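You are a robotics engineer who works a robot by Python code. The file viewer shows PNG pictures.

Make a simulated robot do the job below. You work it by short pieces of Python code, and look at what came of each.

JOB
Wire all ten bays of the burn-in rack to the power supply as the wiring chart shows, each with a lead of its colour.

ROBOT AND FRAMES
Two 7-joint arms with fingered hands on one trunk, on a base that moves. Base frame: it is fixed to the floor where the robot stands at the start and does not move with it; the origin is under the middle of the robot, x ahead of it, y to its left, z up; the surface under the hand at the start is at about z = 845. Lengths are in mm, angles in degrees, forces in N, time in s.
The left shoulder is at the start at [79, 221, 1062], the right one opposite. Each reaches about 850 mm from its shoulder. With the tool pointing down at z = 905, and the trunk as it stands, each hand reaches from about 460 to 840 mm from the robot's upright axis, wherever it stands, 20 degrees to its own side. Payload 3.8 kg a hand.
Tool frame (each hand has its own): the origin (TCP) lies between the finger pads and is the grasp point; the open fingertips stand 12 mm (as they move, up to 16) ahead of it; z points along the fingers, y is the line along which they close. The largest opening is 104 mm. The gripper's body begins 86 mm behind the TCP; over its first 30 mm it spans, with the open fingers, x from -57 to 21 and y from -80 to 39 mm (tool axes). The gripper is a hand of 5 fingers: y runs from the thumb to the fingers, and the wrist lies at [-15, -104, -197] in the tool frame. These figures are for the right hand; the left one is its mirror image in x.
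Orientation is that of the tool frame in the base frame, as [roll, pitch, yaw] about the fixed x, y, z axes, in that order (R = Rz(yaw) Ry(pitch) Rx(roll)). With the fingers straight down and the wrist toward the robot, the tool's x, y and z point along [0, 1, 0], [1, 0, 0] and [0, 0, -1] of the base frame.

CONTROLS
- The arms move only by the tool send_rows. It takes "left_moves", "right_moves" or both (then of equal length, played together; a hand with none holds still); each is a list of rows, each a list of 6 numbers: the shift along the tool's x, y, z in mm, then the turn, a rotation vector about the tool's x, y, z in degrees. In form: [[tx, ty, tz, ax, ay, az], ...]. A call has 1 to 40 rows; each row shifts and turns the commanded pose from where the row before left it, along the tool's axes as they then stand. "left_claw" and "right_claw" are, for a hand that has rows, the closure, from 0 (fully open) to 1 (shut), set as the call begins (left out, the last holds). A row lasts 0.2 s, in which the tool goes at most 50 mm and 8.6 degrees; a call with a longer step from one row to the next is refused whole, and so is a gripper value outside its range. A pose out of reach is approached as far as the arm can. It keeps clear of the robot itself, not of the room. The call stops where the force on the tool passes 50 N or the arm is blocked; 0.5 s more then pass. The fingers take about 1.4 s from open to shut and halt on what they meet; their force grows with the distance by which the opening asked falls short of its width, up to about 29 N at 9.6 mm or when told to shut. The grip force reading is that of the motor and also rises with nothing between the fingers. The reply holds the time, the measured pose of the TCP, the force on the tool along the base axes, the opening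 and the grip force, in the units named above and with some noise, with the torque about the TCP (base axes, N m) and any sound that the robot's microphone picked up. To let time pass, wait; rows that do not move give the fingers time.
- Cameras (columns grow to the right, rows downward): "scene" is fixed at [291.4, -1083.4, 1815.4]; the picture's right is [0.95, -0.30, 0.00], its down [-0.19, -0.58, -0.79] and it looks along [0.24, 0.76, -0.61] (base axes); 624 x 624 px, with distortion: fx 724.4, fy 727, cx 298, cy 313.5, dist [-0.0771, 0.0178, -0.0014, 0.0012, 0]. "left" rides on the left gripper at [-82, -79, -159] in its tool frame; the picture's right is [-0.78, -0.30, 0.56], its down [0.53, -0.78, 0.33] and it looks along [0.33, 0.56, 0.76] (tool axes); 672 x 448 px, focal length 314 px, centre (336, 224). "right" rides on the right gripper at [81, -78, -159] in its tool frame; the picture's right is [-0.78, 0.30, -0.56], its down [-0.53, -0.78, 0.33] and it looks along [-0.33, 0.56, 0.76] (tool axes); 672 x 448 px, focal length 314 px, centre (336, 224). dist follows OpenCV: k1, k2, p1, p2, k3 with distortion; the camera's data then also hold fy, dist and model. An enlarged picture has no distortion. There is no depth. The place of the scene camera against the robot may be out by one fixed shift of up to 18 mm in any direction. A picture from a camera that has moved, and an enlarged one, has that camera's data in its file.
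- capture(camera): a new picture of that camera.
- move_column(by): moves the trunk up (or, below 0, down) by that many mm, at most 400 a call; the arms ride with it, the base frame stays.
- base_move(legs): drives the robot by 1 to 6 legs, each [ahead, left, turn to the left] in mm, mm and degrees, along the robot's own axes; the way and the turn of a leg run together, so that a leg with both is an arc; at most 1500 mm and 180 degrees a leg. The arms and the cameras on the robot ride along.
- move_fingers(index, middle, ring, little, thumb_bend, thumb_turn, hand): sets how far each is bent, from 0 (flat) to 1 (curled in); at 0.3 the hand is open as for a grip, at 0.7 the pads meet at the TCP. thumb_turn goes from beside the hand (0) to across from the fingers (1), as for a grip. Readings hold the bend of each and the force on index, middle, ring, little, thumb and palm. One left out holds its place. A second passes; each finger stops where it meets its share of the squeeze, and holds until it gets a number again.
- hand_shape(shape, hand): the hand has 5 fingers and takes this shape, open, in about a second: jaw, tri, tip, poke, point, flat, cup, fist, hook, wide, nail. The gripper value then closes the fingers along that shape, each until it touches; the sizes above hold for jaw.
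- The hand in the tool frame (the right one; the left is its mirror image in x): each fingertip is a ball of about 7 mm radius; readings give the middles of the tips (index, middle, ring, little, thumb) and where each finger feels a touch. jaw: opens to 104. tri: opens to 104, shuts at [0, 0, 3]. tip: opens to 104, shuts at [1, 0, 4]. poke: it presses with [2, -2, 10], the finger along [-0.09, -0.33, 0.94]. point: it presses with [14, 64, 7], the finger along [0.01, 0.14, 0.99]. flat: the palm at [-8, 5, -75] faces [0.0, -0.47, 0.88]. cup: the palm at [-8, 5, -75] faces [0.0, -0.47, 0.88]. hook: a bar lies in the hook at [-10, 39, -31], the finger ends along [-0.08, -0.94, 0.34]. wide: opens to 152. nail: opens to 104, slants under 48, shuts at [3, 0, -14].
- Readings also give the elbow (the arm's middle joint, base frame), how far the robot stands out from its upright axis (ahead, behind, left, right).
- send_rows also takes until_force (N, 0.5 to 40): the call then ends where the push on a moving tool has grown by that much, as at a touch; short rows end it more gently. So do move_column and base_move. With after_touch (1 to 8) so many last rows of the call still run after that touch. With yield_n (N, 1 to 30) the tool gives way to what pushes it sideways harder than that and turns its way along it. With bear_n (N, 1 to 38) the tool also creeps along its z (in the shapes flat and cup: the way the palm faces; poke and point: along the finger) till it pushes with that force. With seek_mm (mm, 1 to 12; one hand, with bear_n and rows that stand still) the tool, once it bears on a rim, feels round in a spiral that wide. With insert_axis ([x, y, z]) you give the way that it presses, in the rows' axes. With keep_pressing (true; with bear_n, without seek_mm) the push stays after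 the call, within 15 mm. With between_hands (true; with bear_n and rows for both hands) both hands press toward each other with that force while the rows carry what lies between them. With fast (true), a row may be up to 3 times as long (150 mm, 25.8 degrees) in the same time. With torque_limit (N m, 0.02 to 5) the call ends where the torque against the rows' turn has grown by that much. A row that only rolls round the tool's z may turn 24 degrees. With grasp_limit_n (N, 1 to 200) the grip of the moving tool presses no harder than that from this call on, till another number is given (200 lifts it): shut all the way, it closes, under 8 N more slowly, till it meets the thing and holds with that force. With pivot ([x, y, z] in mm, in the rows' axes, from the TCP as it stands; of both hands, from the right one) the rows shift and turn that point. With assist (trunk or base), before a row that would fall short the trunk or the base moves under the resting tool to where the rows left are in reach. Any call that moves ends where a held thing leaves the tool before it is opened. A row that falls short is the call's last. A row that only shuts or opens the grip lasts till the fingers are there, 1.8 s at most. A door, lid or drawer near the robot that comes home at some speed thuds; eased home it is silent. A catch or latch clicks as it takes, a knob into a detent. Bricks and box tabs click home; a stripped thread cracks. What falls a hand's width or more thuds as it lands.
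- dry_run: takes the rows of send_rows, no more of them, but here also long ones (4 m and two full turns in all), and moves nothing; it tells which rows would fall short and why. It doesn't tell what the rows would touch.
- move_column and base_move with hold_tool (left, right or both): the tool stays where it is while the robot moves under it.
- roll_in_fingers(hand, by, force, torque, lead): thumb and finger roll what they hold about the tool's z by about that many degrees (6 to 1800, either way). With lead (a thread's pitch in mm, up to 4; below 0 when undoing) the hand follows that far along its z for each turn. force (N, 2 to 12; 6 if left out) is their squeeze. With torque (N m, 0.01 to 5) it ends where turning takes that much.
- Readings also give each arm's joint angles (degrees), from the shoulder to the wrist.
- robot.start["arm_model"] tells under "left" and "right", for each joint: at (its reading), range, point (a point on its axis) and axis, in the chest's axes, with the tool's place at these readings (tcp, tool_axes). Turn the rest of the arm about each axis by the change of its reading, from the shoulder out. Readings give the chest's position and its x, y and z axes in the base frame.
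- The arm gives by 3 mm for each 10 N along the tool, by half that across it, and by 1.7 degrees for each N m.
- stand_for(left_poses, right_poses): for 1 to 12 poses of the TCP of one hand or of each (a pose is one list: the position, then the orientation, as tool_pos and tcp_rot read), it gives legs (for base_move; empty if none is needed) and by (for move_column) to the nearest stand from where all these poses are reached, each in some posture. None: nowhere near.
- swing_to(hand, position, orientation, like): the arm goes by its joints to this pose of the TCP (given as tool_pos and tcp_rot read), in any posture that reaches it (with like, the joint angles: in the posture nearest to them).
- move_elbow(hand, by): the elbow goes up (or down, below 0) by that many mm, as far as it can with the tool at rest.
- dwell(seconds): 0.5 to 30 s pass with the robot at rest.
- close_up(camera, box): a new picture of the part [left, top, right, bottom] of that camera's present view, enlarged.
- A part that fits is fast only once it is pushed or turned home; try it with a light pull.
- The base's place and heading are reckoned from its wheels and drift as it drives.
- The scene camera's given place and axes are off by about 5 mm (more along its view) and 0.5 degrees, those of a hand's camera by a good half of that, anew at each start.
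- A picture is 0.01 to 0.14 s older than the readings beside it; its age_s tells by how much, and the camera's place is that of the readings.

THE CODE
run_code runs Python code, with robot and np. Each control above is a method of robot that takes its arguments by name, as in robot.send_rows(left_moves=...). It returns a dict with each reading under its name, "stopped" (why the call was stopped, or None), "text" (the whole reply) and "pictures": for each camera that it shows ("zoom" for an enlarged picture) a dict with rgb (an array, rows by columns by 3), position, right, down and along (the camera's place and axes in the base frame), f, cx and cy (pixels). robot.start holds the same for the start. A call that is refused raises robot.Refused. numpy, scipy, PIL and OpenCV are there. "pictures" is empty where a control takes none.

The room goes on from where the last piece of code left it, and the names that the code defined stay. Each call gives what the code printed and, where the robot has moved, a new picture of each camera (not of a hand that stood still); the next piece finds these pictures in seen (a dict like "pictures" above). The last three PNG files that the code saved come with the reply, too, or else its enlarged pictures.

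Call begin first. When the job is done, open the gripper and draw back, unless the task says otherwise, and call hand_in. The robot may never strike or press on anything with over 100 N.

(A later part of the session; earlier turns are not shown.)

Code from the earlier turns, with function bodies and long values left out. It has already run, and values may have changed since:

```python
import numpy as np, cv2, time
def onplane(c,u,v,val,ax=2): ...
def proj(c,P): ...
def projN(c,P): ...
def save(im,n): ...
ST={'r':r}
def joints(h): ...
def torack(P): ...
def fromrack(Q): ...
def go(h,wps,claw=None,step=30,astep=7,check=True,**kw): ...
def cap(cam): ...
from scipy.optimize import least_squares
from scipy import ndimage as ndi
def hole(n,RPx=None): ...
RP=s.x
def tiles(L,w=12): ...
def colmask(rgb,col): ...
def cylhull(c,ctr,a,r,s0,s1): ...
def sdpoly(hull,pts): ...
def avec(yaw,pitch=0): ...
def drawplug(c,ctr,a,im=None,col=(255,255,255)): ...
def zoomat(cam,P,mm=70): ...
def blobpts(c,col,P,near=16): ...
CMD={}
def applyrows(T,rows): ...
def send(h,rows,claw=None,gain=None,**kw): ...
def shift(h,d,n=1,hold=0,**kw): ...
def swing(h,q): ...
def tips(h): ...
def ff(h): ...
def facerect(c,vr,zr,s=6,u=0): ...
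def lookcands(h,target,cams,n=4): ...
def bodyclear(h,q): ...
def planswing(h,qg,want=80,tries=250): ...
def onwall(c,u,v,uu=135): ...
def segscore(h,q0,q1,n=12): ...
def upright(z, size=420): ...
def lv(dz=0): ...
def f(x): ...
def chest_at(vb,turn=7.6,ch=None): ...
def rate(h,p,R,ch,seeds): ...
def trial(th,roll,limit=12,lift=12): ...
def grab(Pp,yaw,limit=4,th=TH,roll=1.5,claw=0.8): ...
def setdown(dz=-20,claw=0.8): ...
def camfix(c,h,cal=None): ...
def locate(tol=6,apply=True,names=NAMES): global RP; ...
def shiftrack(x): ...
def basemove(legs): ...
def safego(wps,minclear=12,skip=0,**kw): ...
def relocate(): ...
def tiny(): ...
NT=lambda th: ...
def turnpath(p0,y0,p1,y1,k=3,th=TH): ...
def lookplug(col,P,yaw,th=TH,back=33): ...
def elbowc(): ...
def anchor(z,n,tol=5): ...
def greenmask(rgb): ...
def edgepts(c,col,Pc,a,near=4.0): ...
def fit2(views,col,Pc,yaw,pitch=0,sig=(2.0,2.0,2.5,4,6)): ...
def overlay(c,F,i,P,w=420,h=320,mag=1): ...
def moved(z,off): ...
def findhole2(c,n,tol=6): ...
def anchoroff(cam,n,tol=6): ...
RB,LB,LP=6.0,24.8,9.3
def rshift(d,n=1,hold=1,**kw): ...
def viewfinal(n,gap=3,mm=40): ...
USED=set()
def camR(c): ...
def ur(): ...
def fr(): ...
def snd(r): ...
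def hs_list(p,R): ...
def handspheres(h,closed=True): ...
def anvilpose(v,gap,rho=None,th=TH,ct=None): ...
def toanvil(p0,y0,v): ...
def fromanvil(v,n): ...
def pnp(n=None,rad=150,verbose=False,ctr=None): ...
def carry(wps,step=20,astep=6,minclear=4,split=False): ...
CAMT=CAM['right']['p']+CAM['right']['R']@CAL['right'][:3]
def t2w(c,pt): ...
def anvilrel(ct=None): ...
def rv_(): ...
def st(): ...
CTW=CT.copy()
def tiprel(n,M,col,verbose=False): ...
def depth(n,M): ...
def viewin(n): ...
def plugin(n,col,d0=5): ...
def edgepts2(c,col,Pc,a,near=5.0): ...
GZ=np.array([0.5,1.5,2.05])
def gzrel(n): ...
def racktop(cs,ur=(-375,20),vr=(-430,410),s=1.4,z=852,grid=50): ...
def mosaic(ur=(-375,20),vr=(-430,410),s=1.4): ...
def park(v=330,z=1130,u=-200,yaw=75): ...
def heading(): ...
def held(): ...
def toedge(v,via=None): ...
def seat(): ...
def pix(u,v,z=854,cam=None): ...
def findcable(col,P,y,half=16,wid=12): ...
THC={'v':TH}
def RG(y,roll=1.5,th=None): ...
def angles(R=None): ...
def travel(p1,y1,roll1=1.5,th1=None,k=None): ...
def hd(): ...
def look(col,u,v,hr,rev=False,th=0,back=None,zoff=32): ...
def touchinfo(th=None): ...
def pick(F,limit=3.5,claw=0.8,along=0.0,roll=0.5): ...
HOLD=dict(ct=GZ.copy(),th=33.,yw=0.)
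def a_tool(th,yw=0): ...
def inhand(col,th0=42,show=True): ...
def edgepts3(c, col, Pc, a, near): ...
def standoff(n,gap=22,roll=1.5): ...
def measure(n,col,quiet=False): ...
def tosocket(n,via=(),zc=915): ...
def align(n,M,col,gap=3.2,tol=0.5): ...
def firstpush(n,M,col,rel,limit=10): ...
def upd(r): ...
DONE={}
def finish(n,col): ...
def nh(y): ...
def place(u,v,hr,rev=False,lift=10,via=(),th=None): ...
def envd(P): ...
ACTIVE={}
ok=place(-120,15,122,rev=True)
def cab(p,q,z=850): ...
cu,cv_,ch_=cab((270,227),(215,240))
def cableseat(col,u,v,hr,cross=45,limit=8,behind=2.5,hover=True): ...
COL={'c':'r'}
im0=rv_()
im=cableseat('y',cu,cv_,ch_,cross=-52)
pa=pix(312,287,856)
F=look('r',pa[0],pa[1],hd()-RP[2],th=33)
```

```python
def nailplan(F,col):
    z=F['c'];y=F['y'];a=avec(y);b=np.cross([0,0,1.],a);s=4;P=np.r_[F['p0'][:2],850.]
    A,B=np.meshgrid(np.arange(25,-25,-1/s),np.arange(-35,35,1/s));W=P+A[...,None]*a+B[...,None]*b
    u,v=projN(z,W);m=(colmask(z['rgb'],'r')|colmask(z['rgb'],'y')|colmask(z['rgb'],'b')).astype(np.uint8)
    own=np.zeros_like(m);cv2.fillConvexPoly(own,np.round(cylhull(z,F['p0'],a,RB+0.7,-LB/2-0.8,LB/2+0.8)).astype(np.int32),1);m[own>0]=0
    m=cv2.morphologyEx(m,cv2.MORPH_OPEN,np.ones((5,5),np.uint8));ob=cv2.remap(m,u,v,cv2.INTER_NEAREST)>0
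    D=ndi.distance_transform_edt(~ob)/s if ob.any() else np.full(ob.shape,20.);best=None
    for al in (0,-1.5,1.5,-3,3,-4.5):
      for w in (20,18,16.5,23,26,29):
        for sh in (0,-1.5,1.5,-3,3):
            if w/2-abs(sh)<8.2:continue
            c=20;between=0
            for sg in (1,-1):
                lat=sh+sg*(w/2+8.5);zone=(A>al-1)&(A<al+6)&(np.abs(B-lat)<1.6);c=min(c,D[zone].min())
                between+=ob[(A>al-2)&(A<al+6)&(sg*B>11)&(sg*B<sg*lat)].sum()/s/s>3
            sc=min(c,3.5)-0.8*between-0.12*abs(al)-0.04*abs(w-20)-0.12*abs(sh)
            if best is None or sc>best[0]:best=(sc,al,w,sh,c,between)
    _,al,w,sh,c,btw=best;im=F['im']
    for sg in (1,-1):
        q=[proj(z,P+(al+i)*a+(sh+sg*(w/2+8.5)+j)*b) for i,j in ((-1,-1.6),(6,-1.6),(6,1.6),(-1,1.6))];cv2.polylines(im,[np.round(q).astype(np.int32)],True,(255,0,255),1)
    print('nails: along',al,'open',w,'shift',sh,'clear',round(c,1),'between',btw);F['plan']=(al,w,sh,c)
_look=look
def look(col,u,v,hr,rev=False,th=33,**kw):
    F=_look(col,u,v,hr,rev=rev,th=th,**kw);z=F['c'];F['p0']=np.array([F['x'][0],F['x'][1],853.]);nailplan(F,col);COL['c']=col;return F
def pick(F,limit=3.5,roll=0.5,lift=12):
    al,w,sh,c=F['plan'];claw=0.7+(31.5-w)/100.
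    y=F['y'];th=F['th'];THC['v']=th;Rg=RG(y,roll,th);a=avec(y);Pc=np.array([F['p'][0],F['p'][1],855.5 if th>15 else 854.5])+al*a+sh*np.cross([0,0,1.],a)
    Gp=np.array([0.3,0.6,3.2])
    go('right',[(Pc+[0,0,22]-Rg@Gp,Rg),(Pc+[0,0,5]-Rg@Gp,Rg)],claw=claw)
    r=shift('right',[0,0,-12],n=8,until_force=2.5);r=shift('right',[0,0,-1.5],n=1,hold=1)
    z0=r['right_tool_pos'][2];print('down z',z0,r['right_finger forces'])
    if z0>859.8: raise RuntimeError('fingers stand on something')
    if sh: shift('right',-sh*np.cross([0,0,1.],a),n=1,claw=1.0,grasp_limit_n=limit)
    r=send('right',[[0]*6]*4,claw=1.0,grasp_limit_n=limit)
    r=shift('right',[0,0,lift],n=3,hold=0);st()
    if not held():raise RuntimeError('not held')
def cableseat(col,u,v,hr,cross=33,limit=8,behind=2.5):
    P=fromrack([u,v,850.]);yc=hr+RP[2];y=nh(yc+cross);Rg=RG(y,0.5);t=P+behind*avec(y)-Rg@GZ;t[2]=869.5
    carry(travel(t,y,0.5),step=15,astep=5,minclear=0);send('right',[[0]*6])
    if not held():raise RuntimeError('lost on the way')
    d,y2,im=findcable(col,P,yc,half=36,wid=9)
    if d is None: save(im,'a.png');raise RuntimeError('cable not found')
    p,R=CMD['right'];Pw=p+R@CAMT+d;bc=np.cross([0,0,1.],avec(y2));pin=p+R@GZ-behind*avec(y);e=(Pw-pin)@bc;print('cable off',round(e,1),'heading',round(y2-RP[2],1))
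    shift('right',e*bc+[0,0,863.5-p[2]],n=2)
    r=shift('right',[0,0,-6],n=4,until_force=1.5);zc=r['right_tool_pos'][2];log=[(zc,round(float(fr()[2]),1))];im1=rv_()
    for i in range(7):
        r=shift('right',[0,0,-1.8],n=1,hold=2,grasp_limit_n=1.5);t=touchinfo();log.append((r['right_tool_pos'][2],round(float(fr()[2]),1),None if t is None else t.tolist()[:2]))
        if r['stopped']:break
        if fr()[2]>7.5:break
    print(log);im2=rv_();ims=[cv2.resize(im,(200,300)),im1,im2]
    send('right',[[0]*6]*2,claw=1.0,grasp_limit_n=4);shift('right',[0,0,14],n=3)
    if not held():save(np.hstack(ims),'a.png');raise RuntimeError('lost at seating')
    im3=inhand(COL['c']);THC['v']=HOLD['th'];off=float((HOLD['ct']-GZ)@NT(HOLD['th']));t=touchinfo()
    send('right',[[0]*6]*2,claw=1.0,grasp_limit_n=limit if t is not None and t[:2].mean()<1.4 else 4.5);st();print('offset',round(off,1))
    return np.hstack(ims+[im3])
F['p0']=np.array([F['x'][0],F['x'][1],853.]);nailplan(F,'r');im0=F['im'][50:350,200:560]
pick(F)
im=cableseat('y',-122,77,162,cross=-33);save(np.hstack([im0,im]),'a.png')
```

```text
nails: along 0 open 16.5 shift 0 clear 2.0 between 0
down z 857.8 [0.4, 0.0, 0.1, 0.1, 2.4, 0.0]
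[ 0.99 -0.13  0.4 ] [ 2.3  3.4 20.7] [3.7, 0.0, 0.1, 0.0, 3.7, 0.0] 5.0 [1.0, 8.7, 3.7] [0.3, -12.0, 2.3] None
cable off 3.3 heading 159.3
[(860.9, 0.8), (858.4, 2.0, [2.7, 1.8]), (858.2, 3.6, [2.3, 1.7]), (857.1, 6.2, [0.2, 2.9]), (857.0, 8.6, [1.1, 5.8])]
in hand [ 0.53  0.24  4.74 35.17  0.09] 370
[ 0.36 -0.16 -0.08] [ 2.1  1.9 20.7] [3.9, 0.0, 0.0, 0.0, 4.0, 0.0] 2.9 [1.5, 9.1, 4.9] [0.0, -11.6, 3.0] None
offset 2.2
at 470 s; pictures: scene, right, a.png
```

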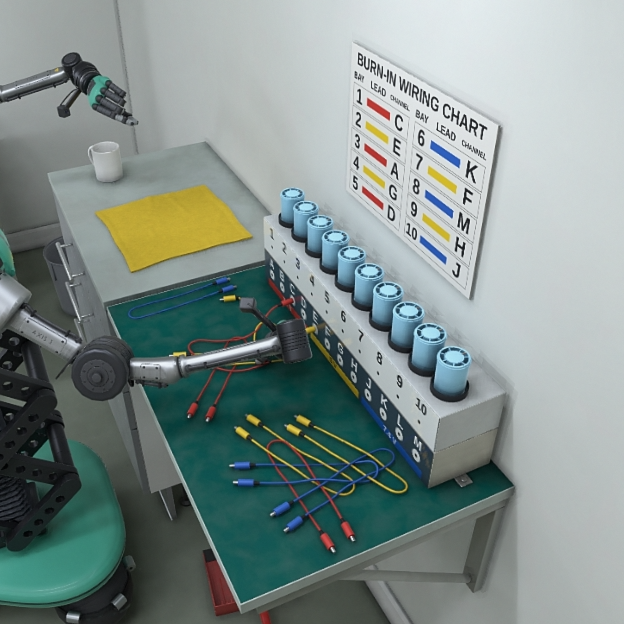

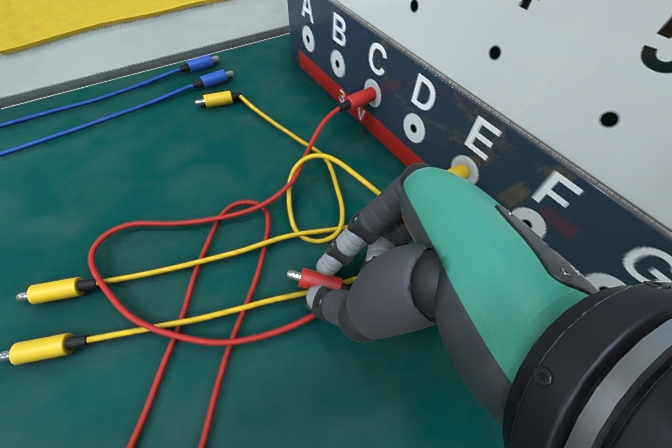

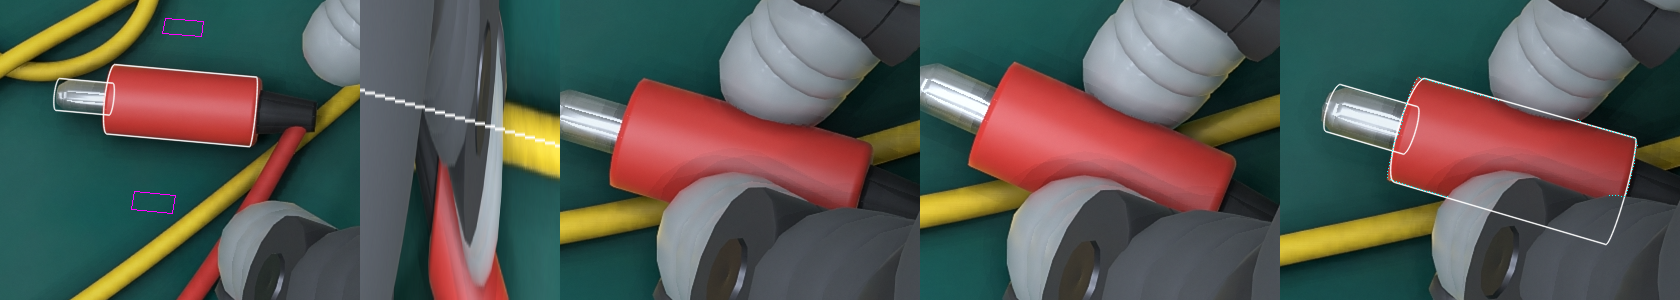

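```python
def cableseat(col,u,v,hr,cross=35,limit=8,behind=4.5,back=34):
    P=fromrack([u,v,849.8]);yc=hr+RP[2];y=nh(yc+cross);Rg=RG(y,0.5);t=P-back*avec(y)-Rg@GZ;t[2]=871
    carry(travel(t,y,0.5),step=15,astep=5,minclear=0);send('right',[[0]*6])
    if not held():raise RuntimeError('lost on the way')
    d,y2,im=findcable(col,P,yc,half=14,wid=10)
    if d is None: save(im,'a.png');raise RuntimeError('cable not found')
    p,R=CMD['right'];Pw=p+R@CAMT+d;print('cable',torack(Pw),round(y2-RP[2],1))
    tgt=Pw+behind*avec(y)-R@GZ;tgt[2]=860.2
    go('right',[(np.r_[tgt[:2],868],R),(tgt,R)],step=12,astep=5,check=False)
    send('right',[[0]*6]*2,claw=0.835);im1=rv_()
    return reclose(limit,[cv2.resize(im,(200,300)),im1])
def reclose(limit=8,ims=[]):
    r=shift('right',[0,0,-7.5],n=5,until_force=2.0);z0=r['right_tool_pos'][2];print('down z',z0,r['right_finger forces'])
    send('right',[[0]*6]*4,claw=1.0,grasp_limit_n=3);ims=ims+[rv_()];shift('right',[0,0,14],n=3)
    if not held():save(np.hstack(ims),'a.png');raise RuntimeError('lost at seating')
    im3=inhand(COL['c']);THC['v']=HOLD['th'];off=float((HOLD['ct']-GZ)@NT(HOLD['th']));t=touchinfo()
    send('right',[[0]*6]*2,claw=1.0,grasp_limit_n=limit if t is not None and t[:2].mean()<1.3 and off<1.8 else 4.5);st();print('offset',round(off,1))
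    return np.hstack(ims+[im3])
im=cableseat('y',-122,78,160,cross=-35);save(im,'a.png')
```

```text
cable [-123.11   74.48  851.17] 162.8
down z 856.6 [0.0, 0.0, 0.0, 0.0, 0.8, 0.1]
in hand [ 0.37  1.16  1.41 35.74 -1.9 ] 427
[-0.03 -0.18 -0.18] [ 0.4  0.7 22.3] [3.8, 0.1, 0.0, 0.2, 3.8, 0.1] 5.6 [1.5, 10.1, 4.3] [0.4, -12.2, 2.5] None
offset -0.4
at 478 s; pictures: scene, right, a.png
```

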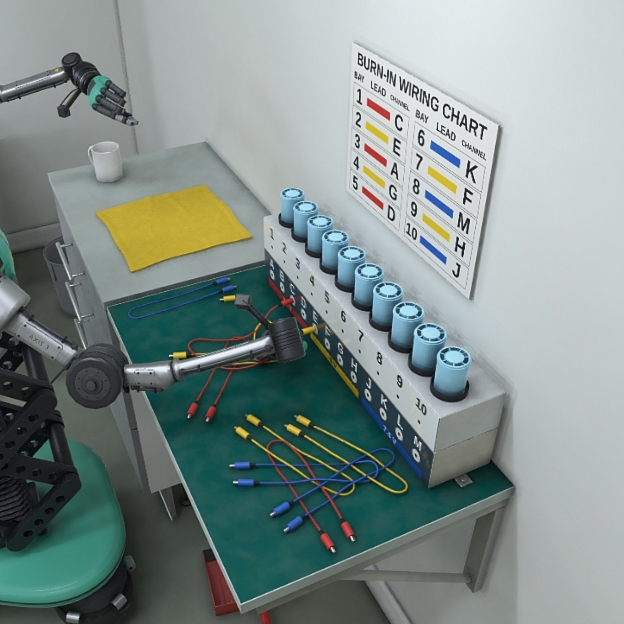

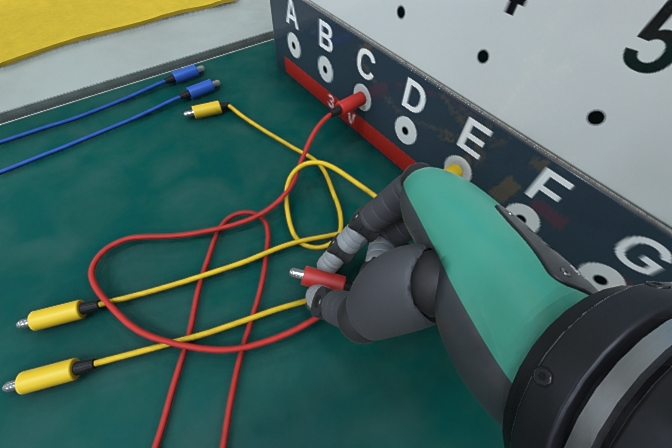

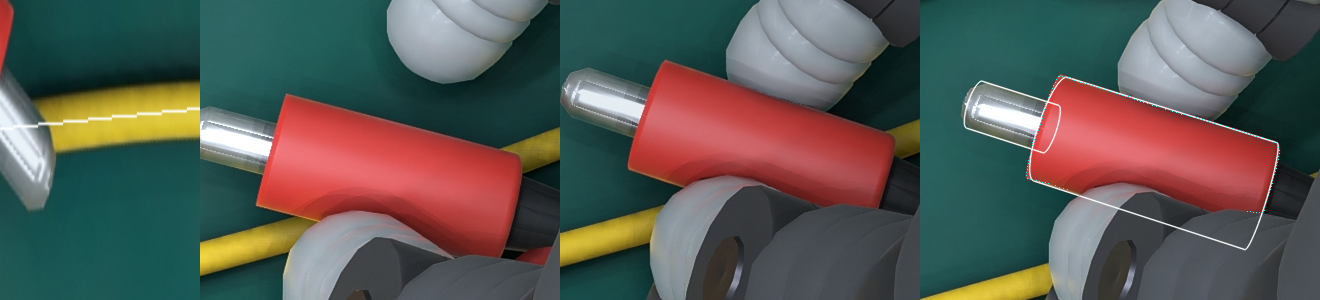

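```python
def edgepts(c,col,Pc,a,near=4.0):
    sc=c['f']/((Pc-c['position'])@c['along']);rgb=cv2.GaussianBlur(np.ascontiguousarray(c['rgb']),(0,0),0.7)
    m=colmask(rgb,col).astype(np.uint8);m=cv2.morphologyEx(m,cv2.MORPH_CLOSE,np.ones((3,3),np.uint8))
    hsv=cv2.cvtColor(rgb,cv2.COLOR_RGB2HSV).astype(int);H,S,Vv=hsv[...,0],hsv[...,1],hsv[...,2]
    g=(S>58)&(H>60)&(H<(101 if col=='b' else 125))&(m==0)
    if col=='b': g|=(S>45)&(H>=95)&(H<112)&(Vv<85)&(m==0)
    if sc<5: g|=(Vv>140)&(S<45)
    g=g.astype(np.uint8);gd=cv2.dilate(cv2.erode(g,np.ones((3,3),np.uint8)),cv2.getStructuringElement(cv2.MORPH_ELLIPSE,(9,9) if sc<5 else (11,11)))
    hull=cylhull(c,Pc,a,RB,-LB/2,LB/2)
    n,lab=cv2.connectedComponents(m);inside=np.zeros_like(m);cv2.fillConvexPoly(inside,np.round(hull).astype(np.int32),1)
    cnt=np.bincount(lab[inside>0],minlength=n);cnt[0]=0
    if cnt.max()<10:return np.zeros((0,2)),sc
    mm=np.isin(lab,np.nonzero(cnt>0.2*cnt.max())[0]).astype(np.uint8)
    cs,_=cv2.findContours(mm,cv2.RETR_EXTERNAL,cv2.CHAIN_APPROX_NONE);pts=np.vstack([k[:,0] for k in cs])
    pts=pts[gd[pts[:,1],pts[:,0]]>0].astype(float)
    if len(pts)==0:return pts,sc
    return pts[np.abs(sdpoly(hull,pts))/sc<near],sc
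tosocket('1',via=[(-170,160,950)]);inhand('r',HOLD['th']);M=measure('1','r');save(M['im'],'a.png')
```

```text
[-0.42 -0.28 -0.02] [-0.9  0.9 23.1] [4.1, 0.1, 0.0, 0.0, 4.1, 0.1] 7.7 [0.4, 10.0, 4.3] [1.1, -13.1, 3.1] None
in hand [ 0.98  0.87  1.01 17.89  2.93] 276
1 tip rel [-17.8    4.66   8.63] yaw 8.0 pitch 19.8 sd [0.22 0.23 0.59 0.98 1.91] n [259, 15] pnp ['1', '2', '3', 'A', 'B'] scene True hold [0.37 0.92 2.07] 15.7
at 485 s; pictures: scene, right, a.png
```

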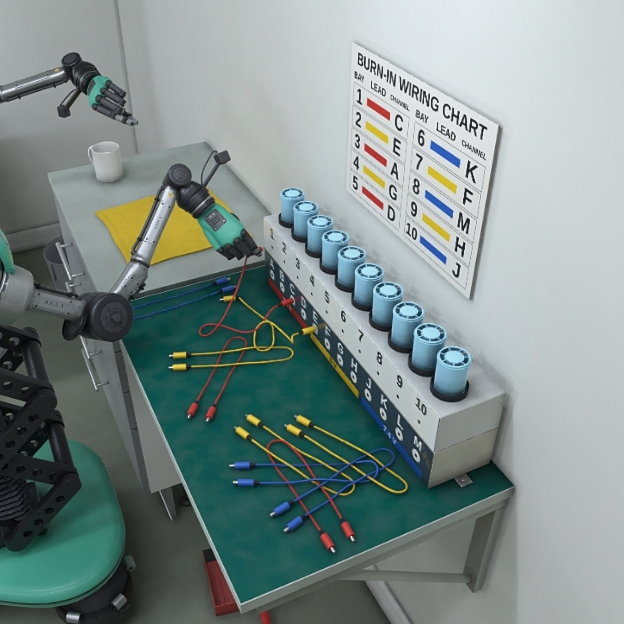

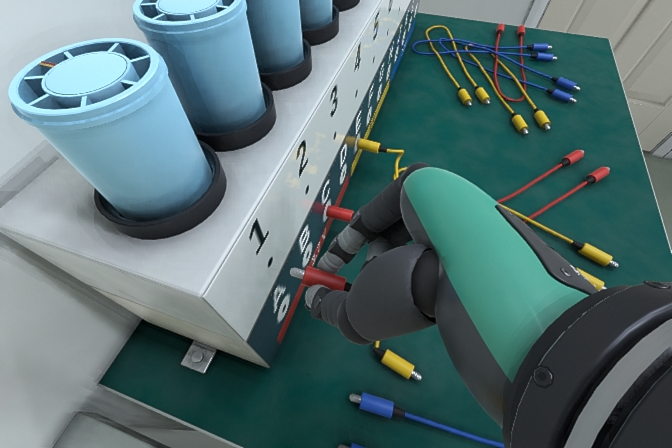

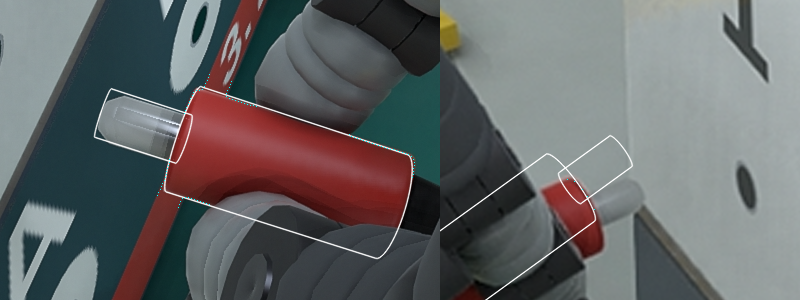

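```python
def fit2(views,col,Pc,yaw,pitch=0,sig=(2.0,2.0,2.5,4,10)):
    x0=np.r_[Pc,yaw,pitch];best=None
    for dp in (0,-12,12,24):
        x=x0.copy();x[4]+=dp;x[3]+=0
        for near,fs in ((5,1.2),(2,0.5),(1.0,0.25)):
            E=[edgepts(c,col,x[:3],avec(x[3],x[4]),near) for c in views]
            def dist(x): return [(sdpoly(cylhull(c,x[:3],avec(x[3],x[4]),RB+0.05,-LB/2-0.1,LB/2+0.1),pts)+0.5)/sc if len(pts) else np.zeros(0) for c,(pts,sc) in zip(views,E)]
            def f(x): return np.concatenate([np.sign(d)*np.sqrt(np.log1p((d/fs)**2))*fs/0.2*np.sqrt(min(1,1.0/e[1])) for d,e in zip(dist(x),E)]+[(x-x0)/np.array(sig)])
            s=least_squares(f,x,max_nfev=25);x=s.x
        inl=[float(np.exp(-(d/0.35)**2).sum()/e[1]) for d,e in zip(dist(x),E)]
        score=inl[0]+2*sum(inl[1:])-0.5*(((x-x0)/np.array(sig))**2).sum()
        if best is None or score>best[0]:best=(score,x,E,s,inl)
    _,x,E,s,inl=best;C=np.linalg.inv(s.jac.T@s.jac);a=avec(x[3],x[4])
    return dict(c=x[:3],a=a,yaw=x[3],pitch=x[4],tip=x[:3]+a*(LB/2+LP),sd=np.sqrt(np.diag(C)),n=np.round(inl,1),E=E)
HOLD.update(ct=np.array([0.4,1.2,1.4]),th=34.,yw=0.)
M=measure('1','r');save(M['im'],'a.png')
```

```text
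1 tip rel [-16.33   1.55   0.88] yaw -0.1 pitch 0.7 sd [0.16 0.15 0.36 0.89 1.96] n [21.1  6.4] pnp ['1', '2', '3', 'A', 'B'] scene True hold [-0.03  1.15  2.6 ] 34.7
at 485 s; pictures: a.png
```

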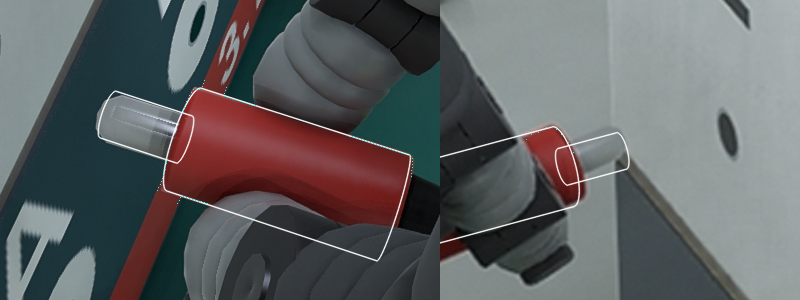

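```python
def edgepts(c,col,Pc,a,near=4.0):
    sc=c['f']/((Pc-c['position'])@c['along']);rgb=cv2.GaussianBlur(np.ascontiguousarray(c['rgb']),(0,0),0.7)
    key=('_ep',col)
    if key not in c:
        m=colmask(rgb,col).astype(np.uint8);m=cv2.morphologyEx(m,cv2.MORPH_CLOSE,np.ones((3,3),np.uint8))
        hsv=cv2.cvtColor(rgb,cv2.COLOR_RGB2HSV).astype(int);H,S,Vv=hsv[...,0],hsv[...,1],hsv[...,2]
        g=(S>58)&(H>60)&(H<(101 if col=='b' else 125))&(m==0)
        if col=='b': g|=(S>45)&(H>=95)&(H<112)&(Vv<85)&(m==0)
        gd=cv2.dilate(cv2.erode(g.astype(np.uint8),np.ones((3,3),np.uint8)),cv2.getStructuringElement(cv2.MORPH_ELLIPSE,(9,9) if sc<5 else (11,11)))
        c[key]=(m,gd,cv2.connectedComponents(m))
    m,gd,(n,lab)=c[key];hull=cylhull(c,Pc,a,RB,-LB/2,LB/2)
    inside=np.zeros_like(m);cv2.fillConvexPoly(inside,np.round(hull).astype(np.int32),1)
    cnt=np.bincount(lab[inside>0],minlength=n);cnt[0]=0
    if cnt.max()<10:return np.zeros((0,2)),sc
    mm=np.isin(lab,np.nonzero(cnt>0.2*cnt.max())[0]).astype(np.uint8)
    cs,_=cv2.findContours(mm,cv2.RETR_EXTERNAL,cv2.CHAIN_APPROX_NONE);out=[]
    for k in cs:
        p=k[:,0];ok=gd[p[:,1],p[:,0]]>0
        if sc<5 and len(p)>12 and cv2.contourArea(k)/sc/sc<350:
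            ch=cv2.convexHull(p)[:,0].astype(float)
            if len(ch)>2:
                d=proj(c,Pc+a)-proj(c,Pc);d/=np.linalg.norm(d);t=np.roll(p,-3,0)-np.roll(p,3,0);nrm=np.stack([t[:,1],-t[:,0]],1).astype(float)
                nrm*=np.sign(((p-p.mean(0))*nrm).sum());nrm/=np.linalg.norm(nrm,axis=1)[:,None]+1e-9
                ok|=(sdpoly(ch,p.astype(float))>-1.0)&(nrm@d>-0.15)
        out.append(p[ok])
    pts=np.vstack(out).astype(float)
    if len(pts)==0:return pts,sc
    return pts[np.abs(sdpoly(hull,pts))/sc<near],sc
def moved(z,off):
    d={k:v for k,v in z.items() if not isinstance(k,tuple)};d['position']=z['position']+(0 if off is None else off);return d
M=measure('1','r');im0=M['im']
ACTIVE['n']='1'
rel=align('1',M,'r');x,im,c_=firstpush('1',M,'r',rel)
save(np.vstack([im0,np.hstack([im,viewin('1')[:,460:800]])]),'a.png')
```

```text
1 tip rel [-15.99   2.16   2.24] yaw 2.5 pitch 6.5 sd [0.11 0.09 0.22 0.58 1.18] n [20.6 12. ] pnp ['1', '2', '3', 'A', 'B'] scene True hold [-0.11  1.55  3.58] 28.9
align [[-5.4, -0.4, 0.7], [-3.7, 0.2, -0.2]]
push [([-3.1, -0.0, -0.3], [1.0, -0.9, -3.1]), ([-5.3, -1.5, -0.7], [2.1, -0.0, -4.1]), ([-7.7, -0.6, 0.1], [2.6, -1.2, -3.7])]
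[-7.73 -0.59  0.06] [-0.   1.8 20.6] [10.2, 0.0, 0.0, 0.0, 9.9, 0.0] 6.1 [1.9, 8.7, 4.4] [-0.1, -11.9, 2.9] None
at 491 s; pictures: scene, right, a.png
```

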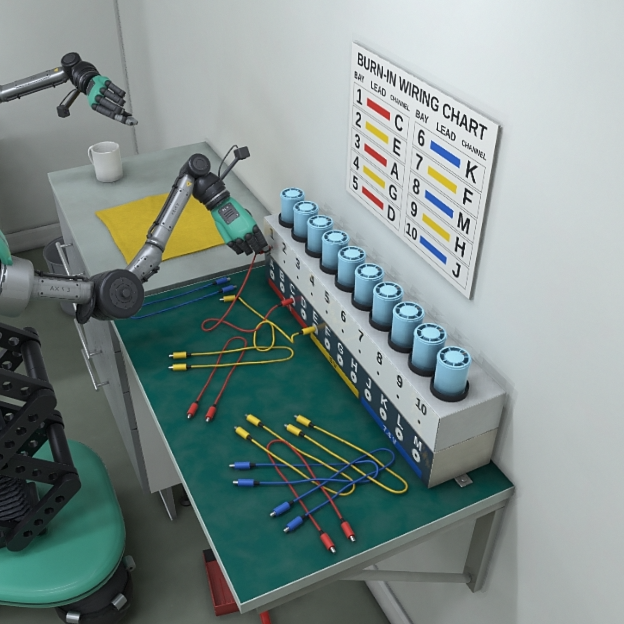

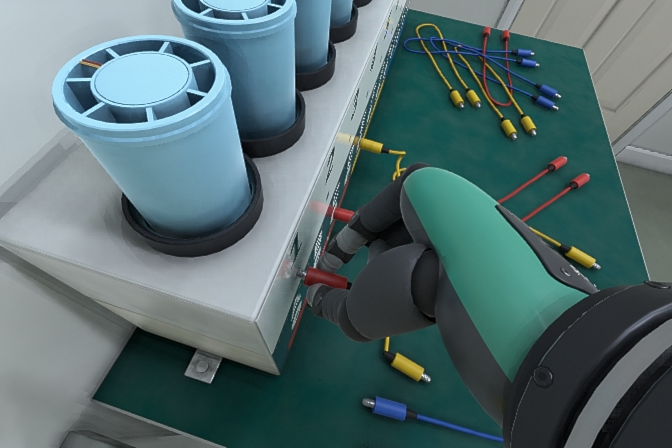

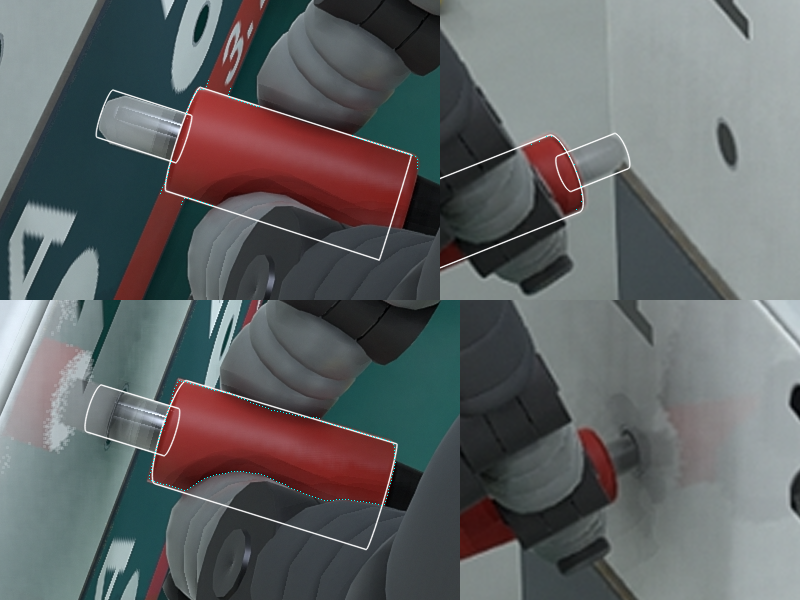

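```python
send('right',[[0]*6]*2,claw=1.0,grasp_limit_n=18)
for i in range(3):
    f=fr();r=rshift([1.8,np.clip(0.25*f[1],-1,1),np.clip(0.25*f[2],-1,1)],n=1,hold=2);x,im,c_=plugin('1','r',4);print(fr(),x,touchinfo())
    if x[0]>4 or fr()[0]<-12:break
save(np.hstack([im,viewin('1')[:,420:]]),'a.png')
```

```text
[-9.88 -0.55  0.22] [ 2.99 -1.24 -3.64] [-0.4  1.2 20.2]
[-11.13  -0.71  -0.15] [ 3.31 -0.48 -4.46] [ 0.3 -0.5 20.2]
SOUND ['heard: snap']
[-10.58  -0.61   0.09] [ 7.18 -2.13 -4.3 ] [-0.9  1.5 20. ]
at 494 s; pictures: scene, right, a.png
```

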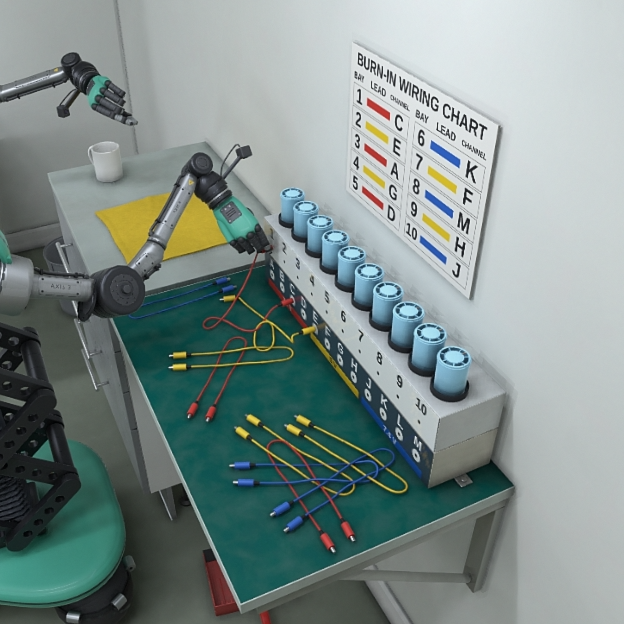

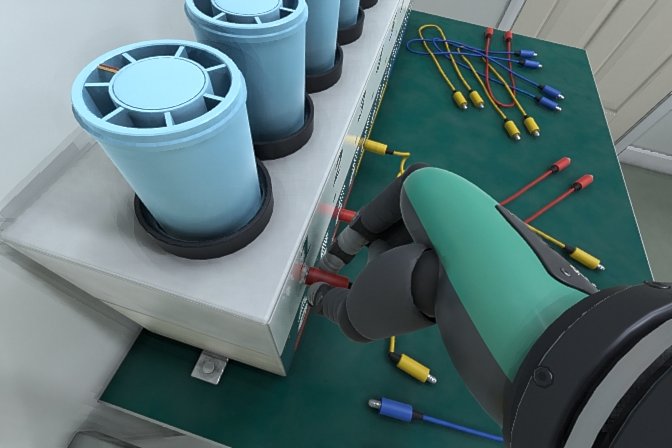

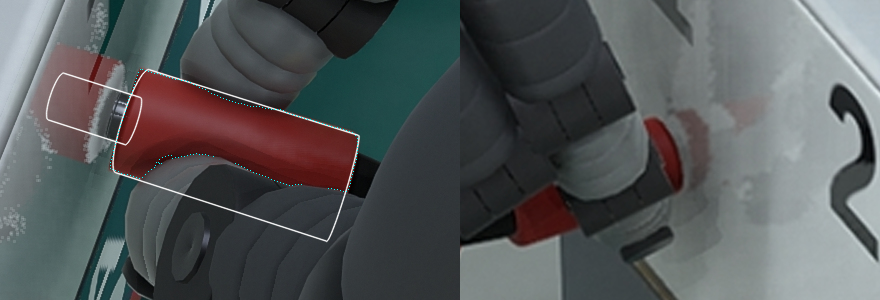

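```python
def letgo(n,col,snap=True):
    USED.add(n);rshift([0.5*fr()[0]-1.5,0,0],n=2,hold=2)
    for i in range(3):
        if fr()[0]>1.5:break
        rshift([-1.5,0,0],hold=2)
    pull=fr()[0];send('right',[[0]*6]*2,claw=0.82,grasp_limit_n=4);x,im,c_=plugin(n,col,8.3);print('pull',round(pull,1),'then',x)
    DONE[n]=(col,snap,round(x[0],1))
    rshift([-8,0,22],n=2,hold=0);rshift([-45,0,45],n=2,hold=0);ACTIVE.pop('n',None)
def sockets(ns,w=150):
    out=[]
    for n in ns:
        z=zoomat('scene',hole(n)-avec(RP[2])*12,60);a=avec(RP[2]);Fk=dict(c=hole(n)-a*(LB/2+0.7),a=a,E=[(np.zeros((0,2)),1)])
        out.append(overlay(z,Fk,0,hole(n)-a*14,260,w,1.6))
    return tiles(out,min(4,len(out)))
letgo('1','r');park(v=420,z=1180)
save(sockets(['1','C','E']),'a.png');save(mosaic(vr=(-100,410)),'b.png')
```

```text
pull 3.5 then [ 7.41 -4.24 -3.5 ]
{'err': 4.9, 'clear': 58, 'marg': 1, 'armarm': 184, 'jump': 11, 'q': array([  58.,    4.,  -25.,  130.,   21., -107.,   88.])} right hand would fall short: row 1 (row 1: the arm would meet the robot's body; short by 3.0 mm and 0.0 degrees; another posture of the arm reaches the last pose; with assist the robot looks for a place from which the rows are in reach)
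right fingertips at the last pose, as now bent (base frame): [[455.0, 316.0, 1178.0], [423.0, 276.0, 1200.0], [416.0, 260.0, 1192.0], [412.0, 250.0, 1186.0], [421.
Traceback (most recent call last):
  File "code92", line 16, in <module>
    letgo('1','r');park(v=420,z=1180)
                   ~~~~^^^^^^^^^^^^^^
  File "code69", line 25, in park
    carry(w+[(fromrack([u,v,z]),graspR('right',yaw,55))],step=40,astep=8)
    ~~~~~^^^^^^^^^^^^^^^^^^^^^^^^^^^^^^^^^^^^^^^^^^^^^^^^^^^^^^^^^^^^^^^^
  File "code55", line 27, in carry
    if 'every row is in reach' not in d or s['clear']<minclear or s['armarm']<30: print(s,d[:400]);raise RuntimeError('unsafe')
                                                                                                   ^^^^^^^^^^^^^^^^^^^^^^^^^^^^
RuntimeError: unsafe
at 500 s; pictures: scene, right, 2305_zoom.png, 2307_zoom.png, 2309_zoom.png
```

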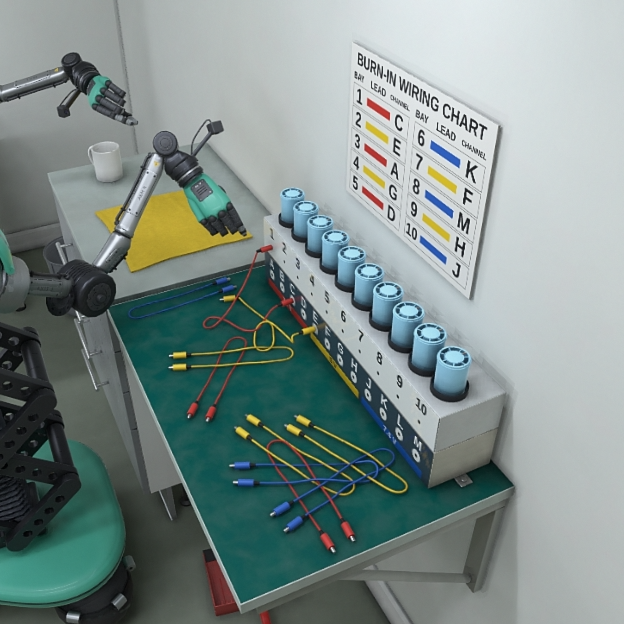

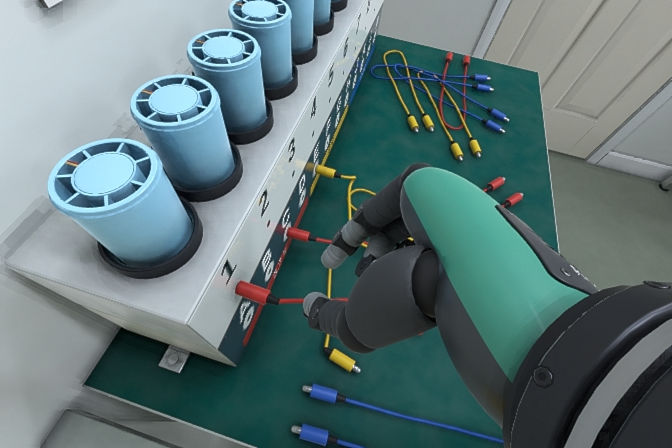

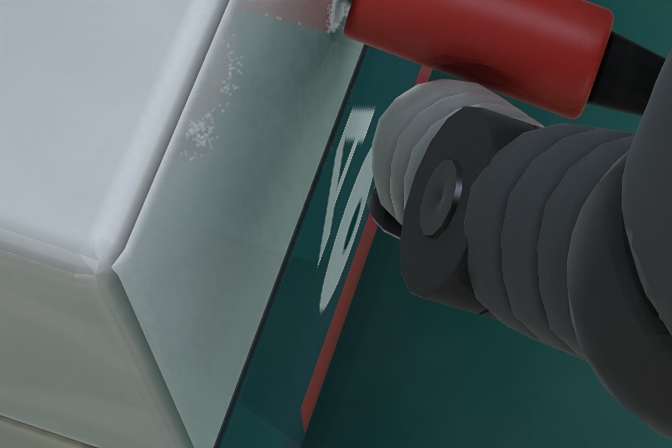

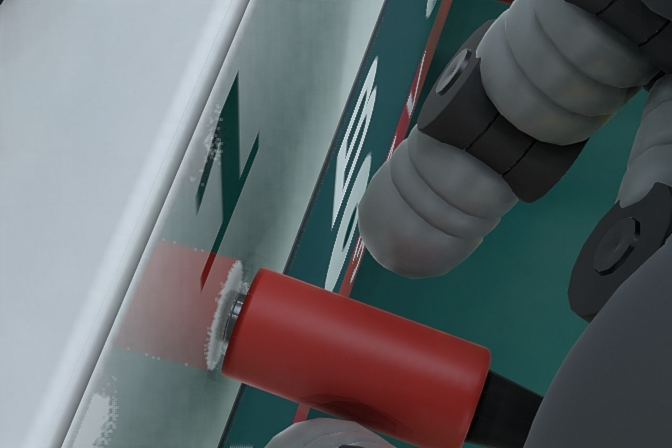

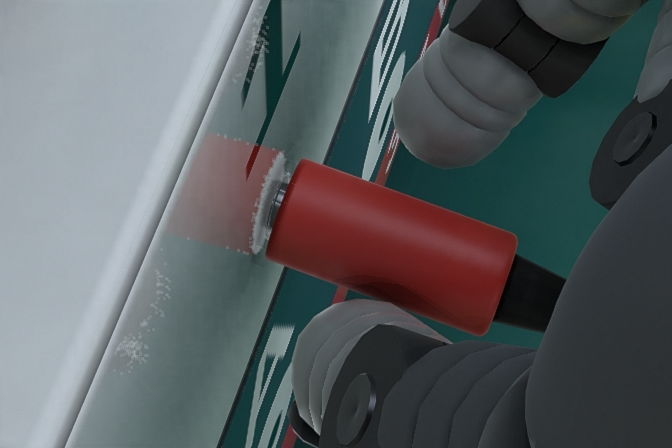

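```python
print(joints('right'),ST['r']['right_elbow'],elbowc())
save(sockets(['1','C','E']),'a.png');save(mosaic(vr=(-100,410)),'b.png')
```

```text
[  54.1  -20.2  -16.5   87.3  -52.7 -115.5   93.8] [245.9, 164.7, 980.7] 80
at 500 s; pictures: a.png, b.png
```

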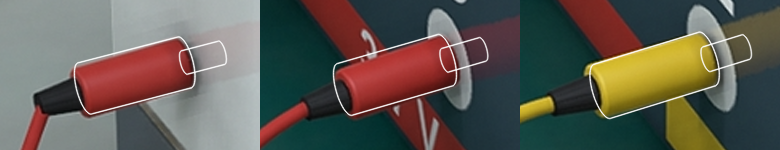

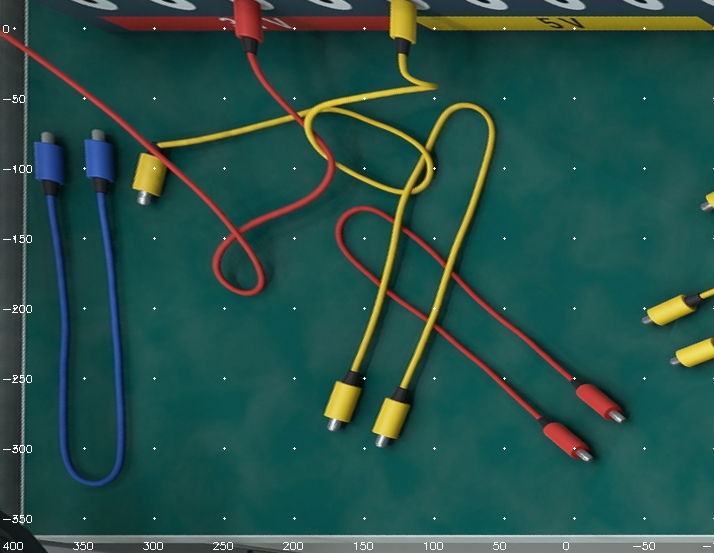

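```python
def elbowup(by=120):
    r=upd(robot.move_elbow(hand='right',by=by));print('elbow',r['stopped'],r['right_elbow'],joints('right'))
carry(travel(fromrack([-150,170,1030]),60),step=30,astep=7);elbowup(100)
F=look('y',-277,128,168);im0=F['im'][74:374,130:500];pick(F)
im=cableseat('r',-247,55,49,cross=90,behind=6);save(np.hstack([im0,im]),'a.png')
```

```text
elbow None [192.6, -180.0, 1006.0] [ 40.5  52.4 -15.3 126.7  42.  -90.6  85.9]
look [-280.46  131.13  853.  ] hand heading 158.7 inl 0.89
nails: along 0 open 20 shift 0 clear 11.0 between 0
down z 856.9 [0.6, 0.0, 0.0, 0.0, 2.5, 0.1]
[-0.24  0.44 -0.5 ] [ 1.6  2.9 21.8] [2.8, 0.1, 0.0, 0.0, 2.8, 0.1] 7.0 [0.8, 9.3, 3.7] [1.0, -12.5, 2.9] None
cable [-248.63   56.71  849.86] 47.5
down z 858.2 [1.0, 0.0, 0.0, 0.0, 0.0, 0.0]
in hand [ 1.53 -0.62  5.18 44.46 11.68] 391
[ 0.54 -0.06 -0.25] [ 0.6  0.8 17.1] [3.5, 0.1, 0.0, 0.1, 3.9, 0.1] 0.4 [1.2, 6.8, 5.3] [0.5, -10.3, 2.7] None
offset 1.5
at 524 s; pictures: scene, right, a.png
```

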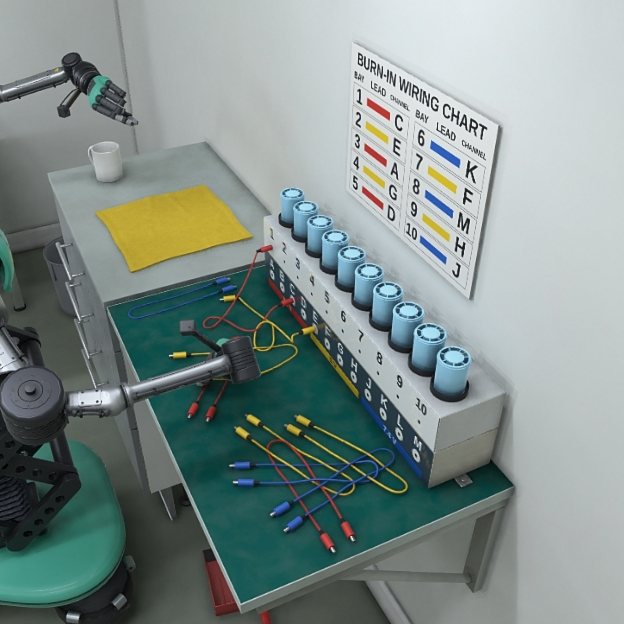

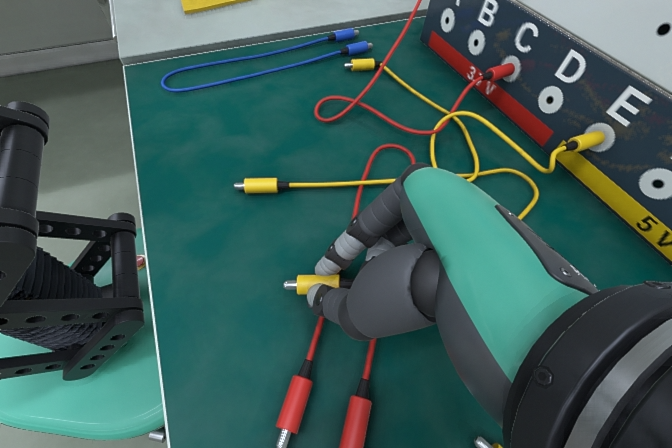

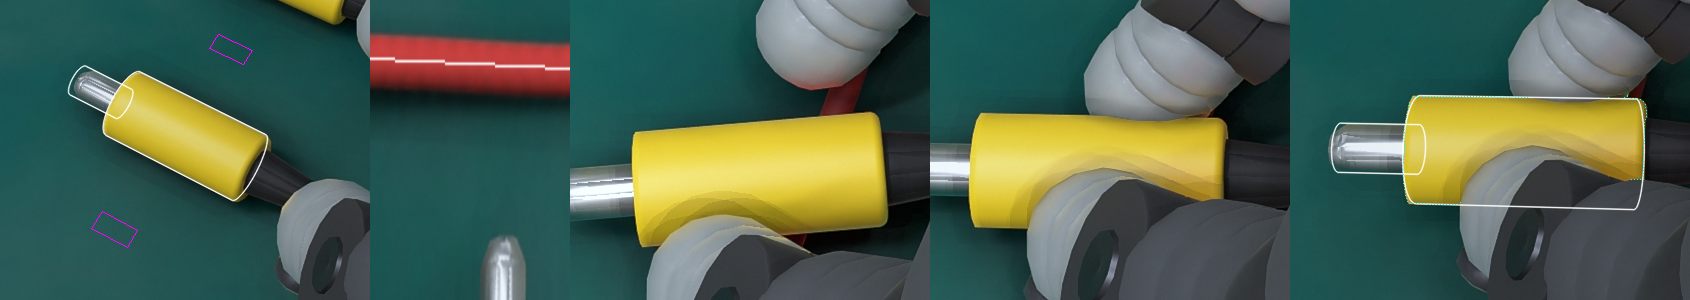

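```python
def fitraised(c,col,P,y):
    pts,cen,sc=blobpts(c,col,np.r_[P[:2],855.5],16)
    if pts is None:return None
    P0=onplane(c,cen[0],cen[1],855.5)
    def geo(x): return np.array([x[0],x[1],853+abs(np.sin(np.radians(x[3])))*12.4+x[4]]),avec(x[2],x[3])
    def f(x):
        d=(sdpoly(cylhull(c,*geo(x),RB,-LB/2,LB/2),pts)+0.5)/sc
        return np.r_[np.sign(d)*np.sqrt(np.log1p((d/0.25)**2))*0.25/0.15/np.sqrt(sc),(x[3]+6)/8,(x[4]-0.5)/0.8]
    s=min((least_squares(f,[P0[0],P0[1],y+dy,p0,0.5]) for dy in (0,-20,20) for p0 in (-11,8)),key=lambda s:s.cost)
    ctr,a=geo(s.x);return dict(p=ctr,p0=ctr.copy(),y=nh(s.x[2]),pitch=s.x[3],c=c,x=s.x,im=drawplug(c,ctr,a),th=33)
def relook(col,back=30):
    p,R=CMD['right'];P=fromrack(LAID['q']);y=hd();t=np.r_[P[:2],886]-back*avec(y)
    go('right',[(np.r_[p[:2],886],R),(t,R)],claw=0.8,check=False);send('right',[[0]*6])
    z=zoomat('right',np.r_[P[:2],855],75);F=fitraised(z,col,P,y)
    if F is None: save(z['rgb'],'a.png');raise RuntimeError('plug not found')
    F['p']=F['p']+np.r_[0.5*(CMD['right'][0]+CMD['right'][1]@CAMT-z['position'])[:2],0]
    print('relook',torack(F['p']),'heading',round(F['y']-RP[2],1),'pitch',round(F['pitch'],1));nailplan(F,col);return F
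LAID={}
def layhere():
    p,R=CMD['right'];shift('right',[0,0,860.3-p[2]],n=3);LAID['q']=torack(CMD['right'][0]+R@GZ);send('right',[[0]*6]*2,claw=0.81)
def deeppick(F,limit=8):
    pick(F,limit=3,lift=15);im3=inhand(COL['c'],38);THC['v']=HOLD['th'];off=float((HOLD['ct']-GZ)@NT(HOLD['th']));t=touchinfo()
    good=t is not None and t[:2].mean()<1.6 and off<1.7
    send('right',[[0]*6]*2,claw=1.0,grasp_limit_n=limit if good else 4);st();print('offset',round(off,1),'GOOD' if good else 'WEAK');HOLD['good']=good
    return np.hstack([F['im'][74:374,130:530],im3])
layhere();F=relook('y');save(deeppick(F),'a.png')
```

```text
relook [-260.61   60.53  855.54] heading 167.5 pitch -7.5
nails: along 3 open 16.5 shift 0 clear 0.2 between 0
down z 859.2 [0.0, 0.1, 0.1, 0.0, 0.0, 0.1]
[ 0.23 -0.54  0.3 ] [ 2.   2.5 21.9] [3.4, 0.0, 0.0, 0.1, 3.6, 0.0] 5.3 [1.3, 8.8, 4.2] [0.2, -13.1, 3.0] None
in hand [-1.92  0.21  2.96 43.03  3.21] 234
[-0.04  0.04 -0.55] [ 2.   3.1 20.1] [4.1, 0.0, 0.0, 0.0, 4.3, 0.0] 4.8 [1.3, 8.8, 4.2] [1.0, -11.3, 2.8] None
offset 2.3 WEAK
at 535 s; pictures: scene, right, a.png
```

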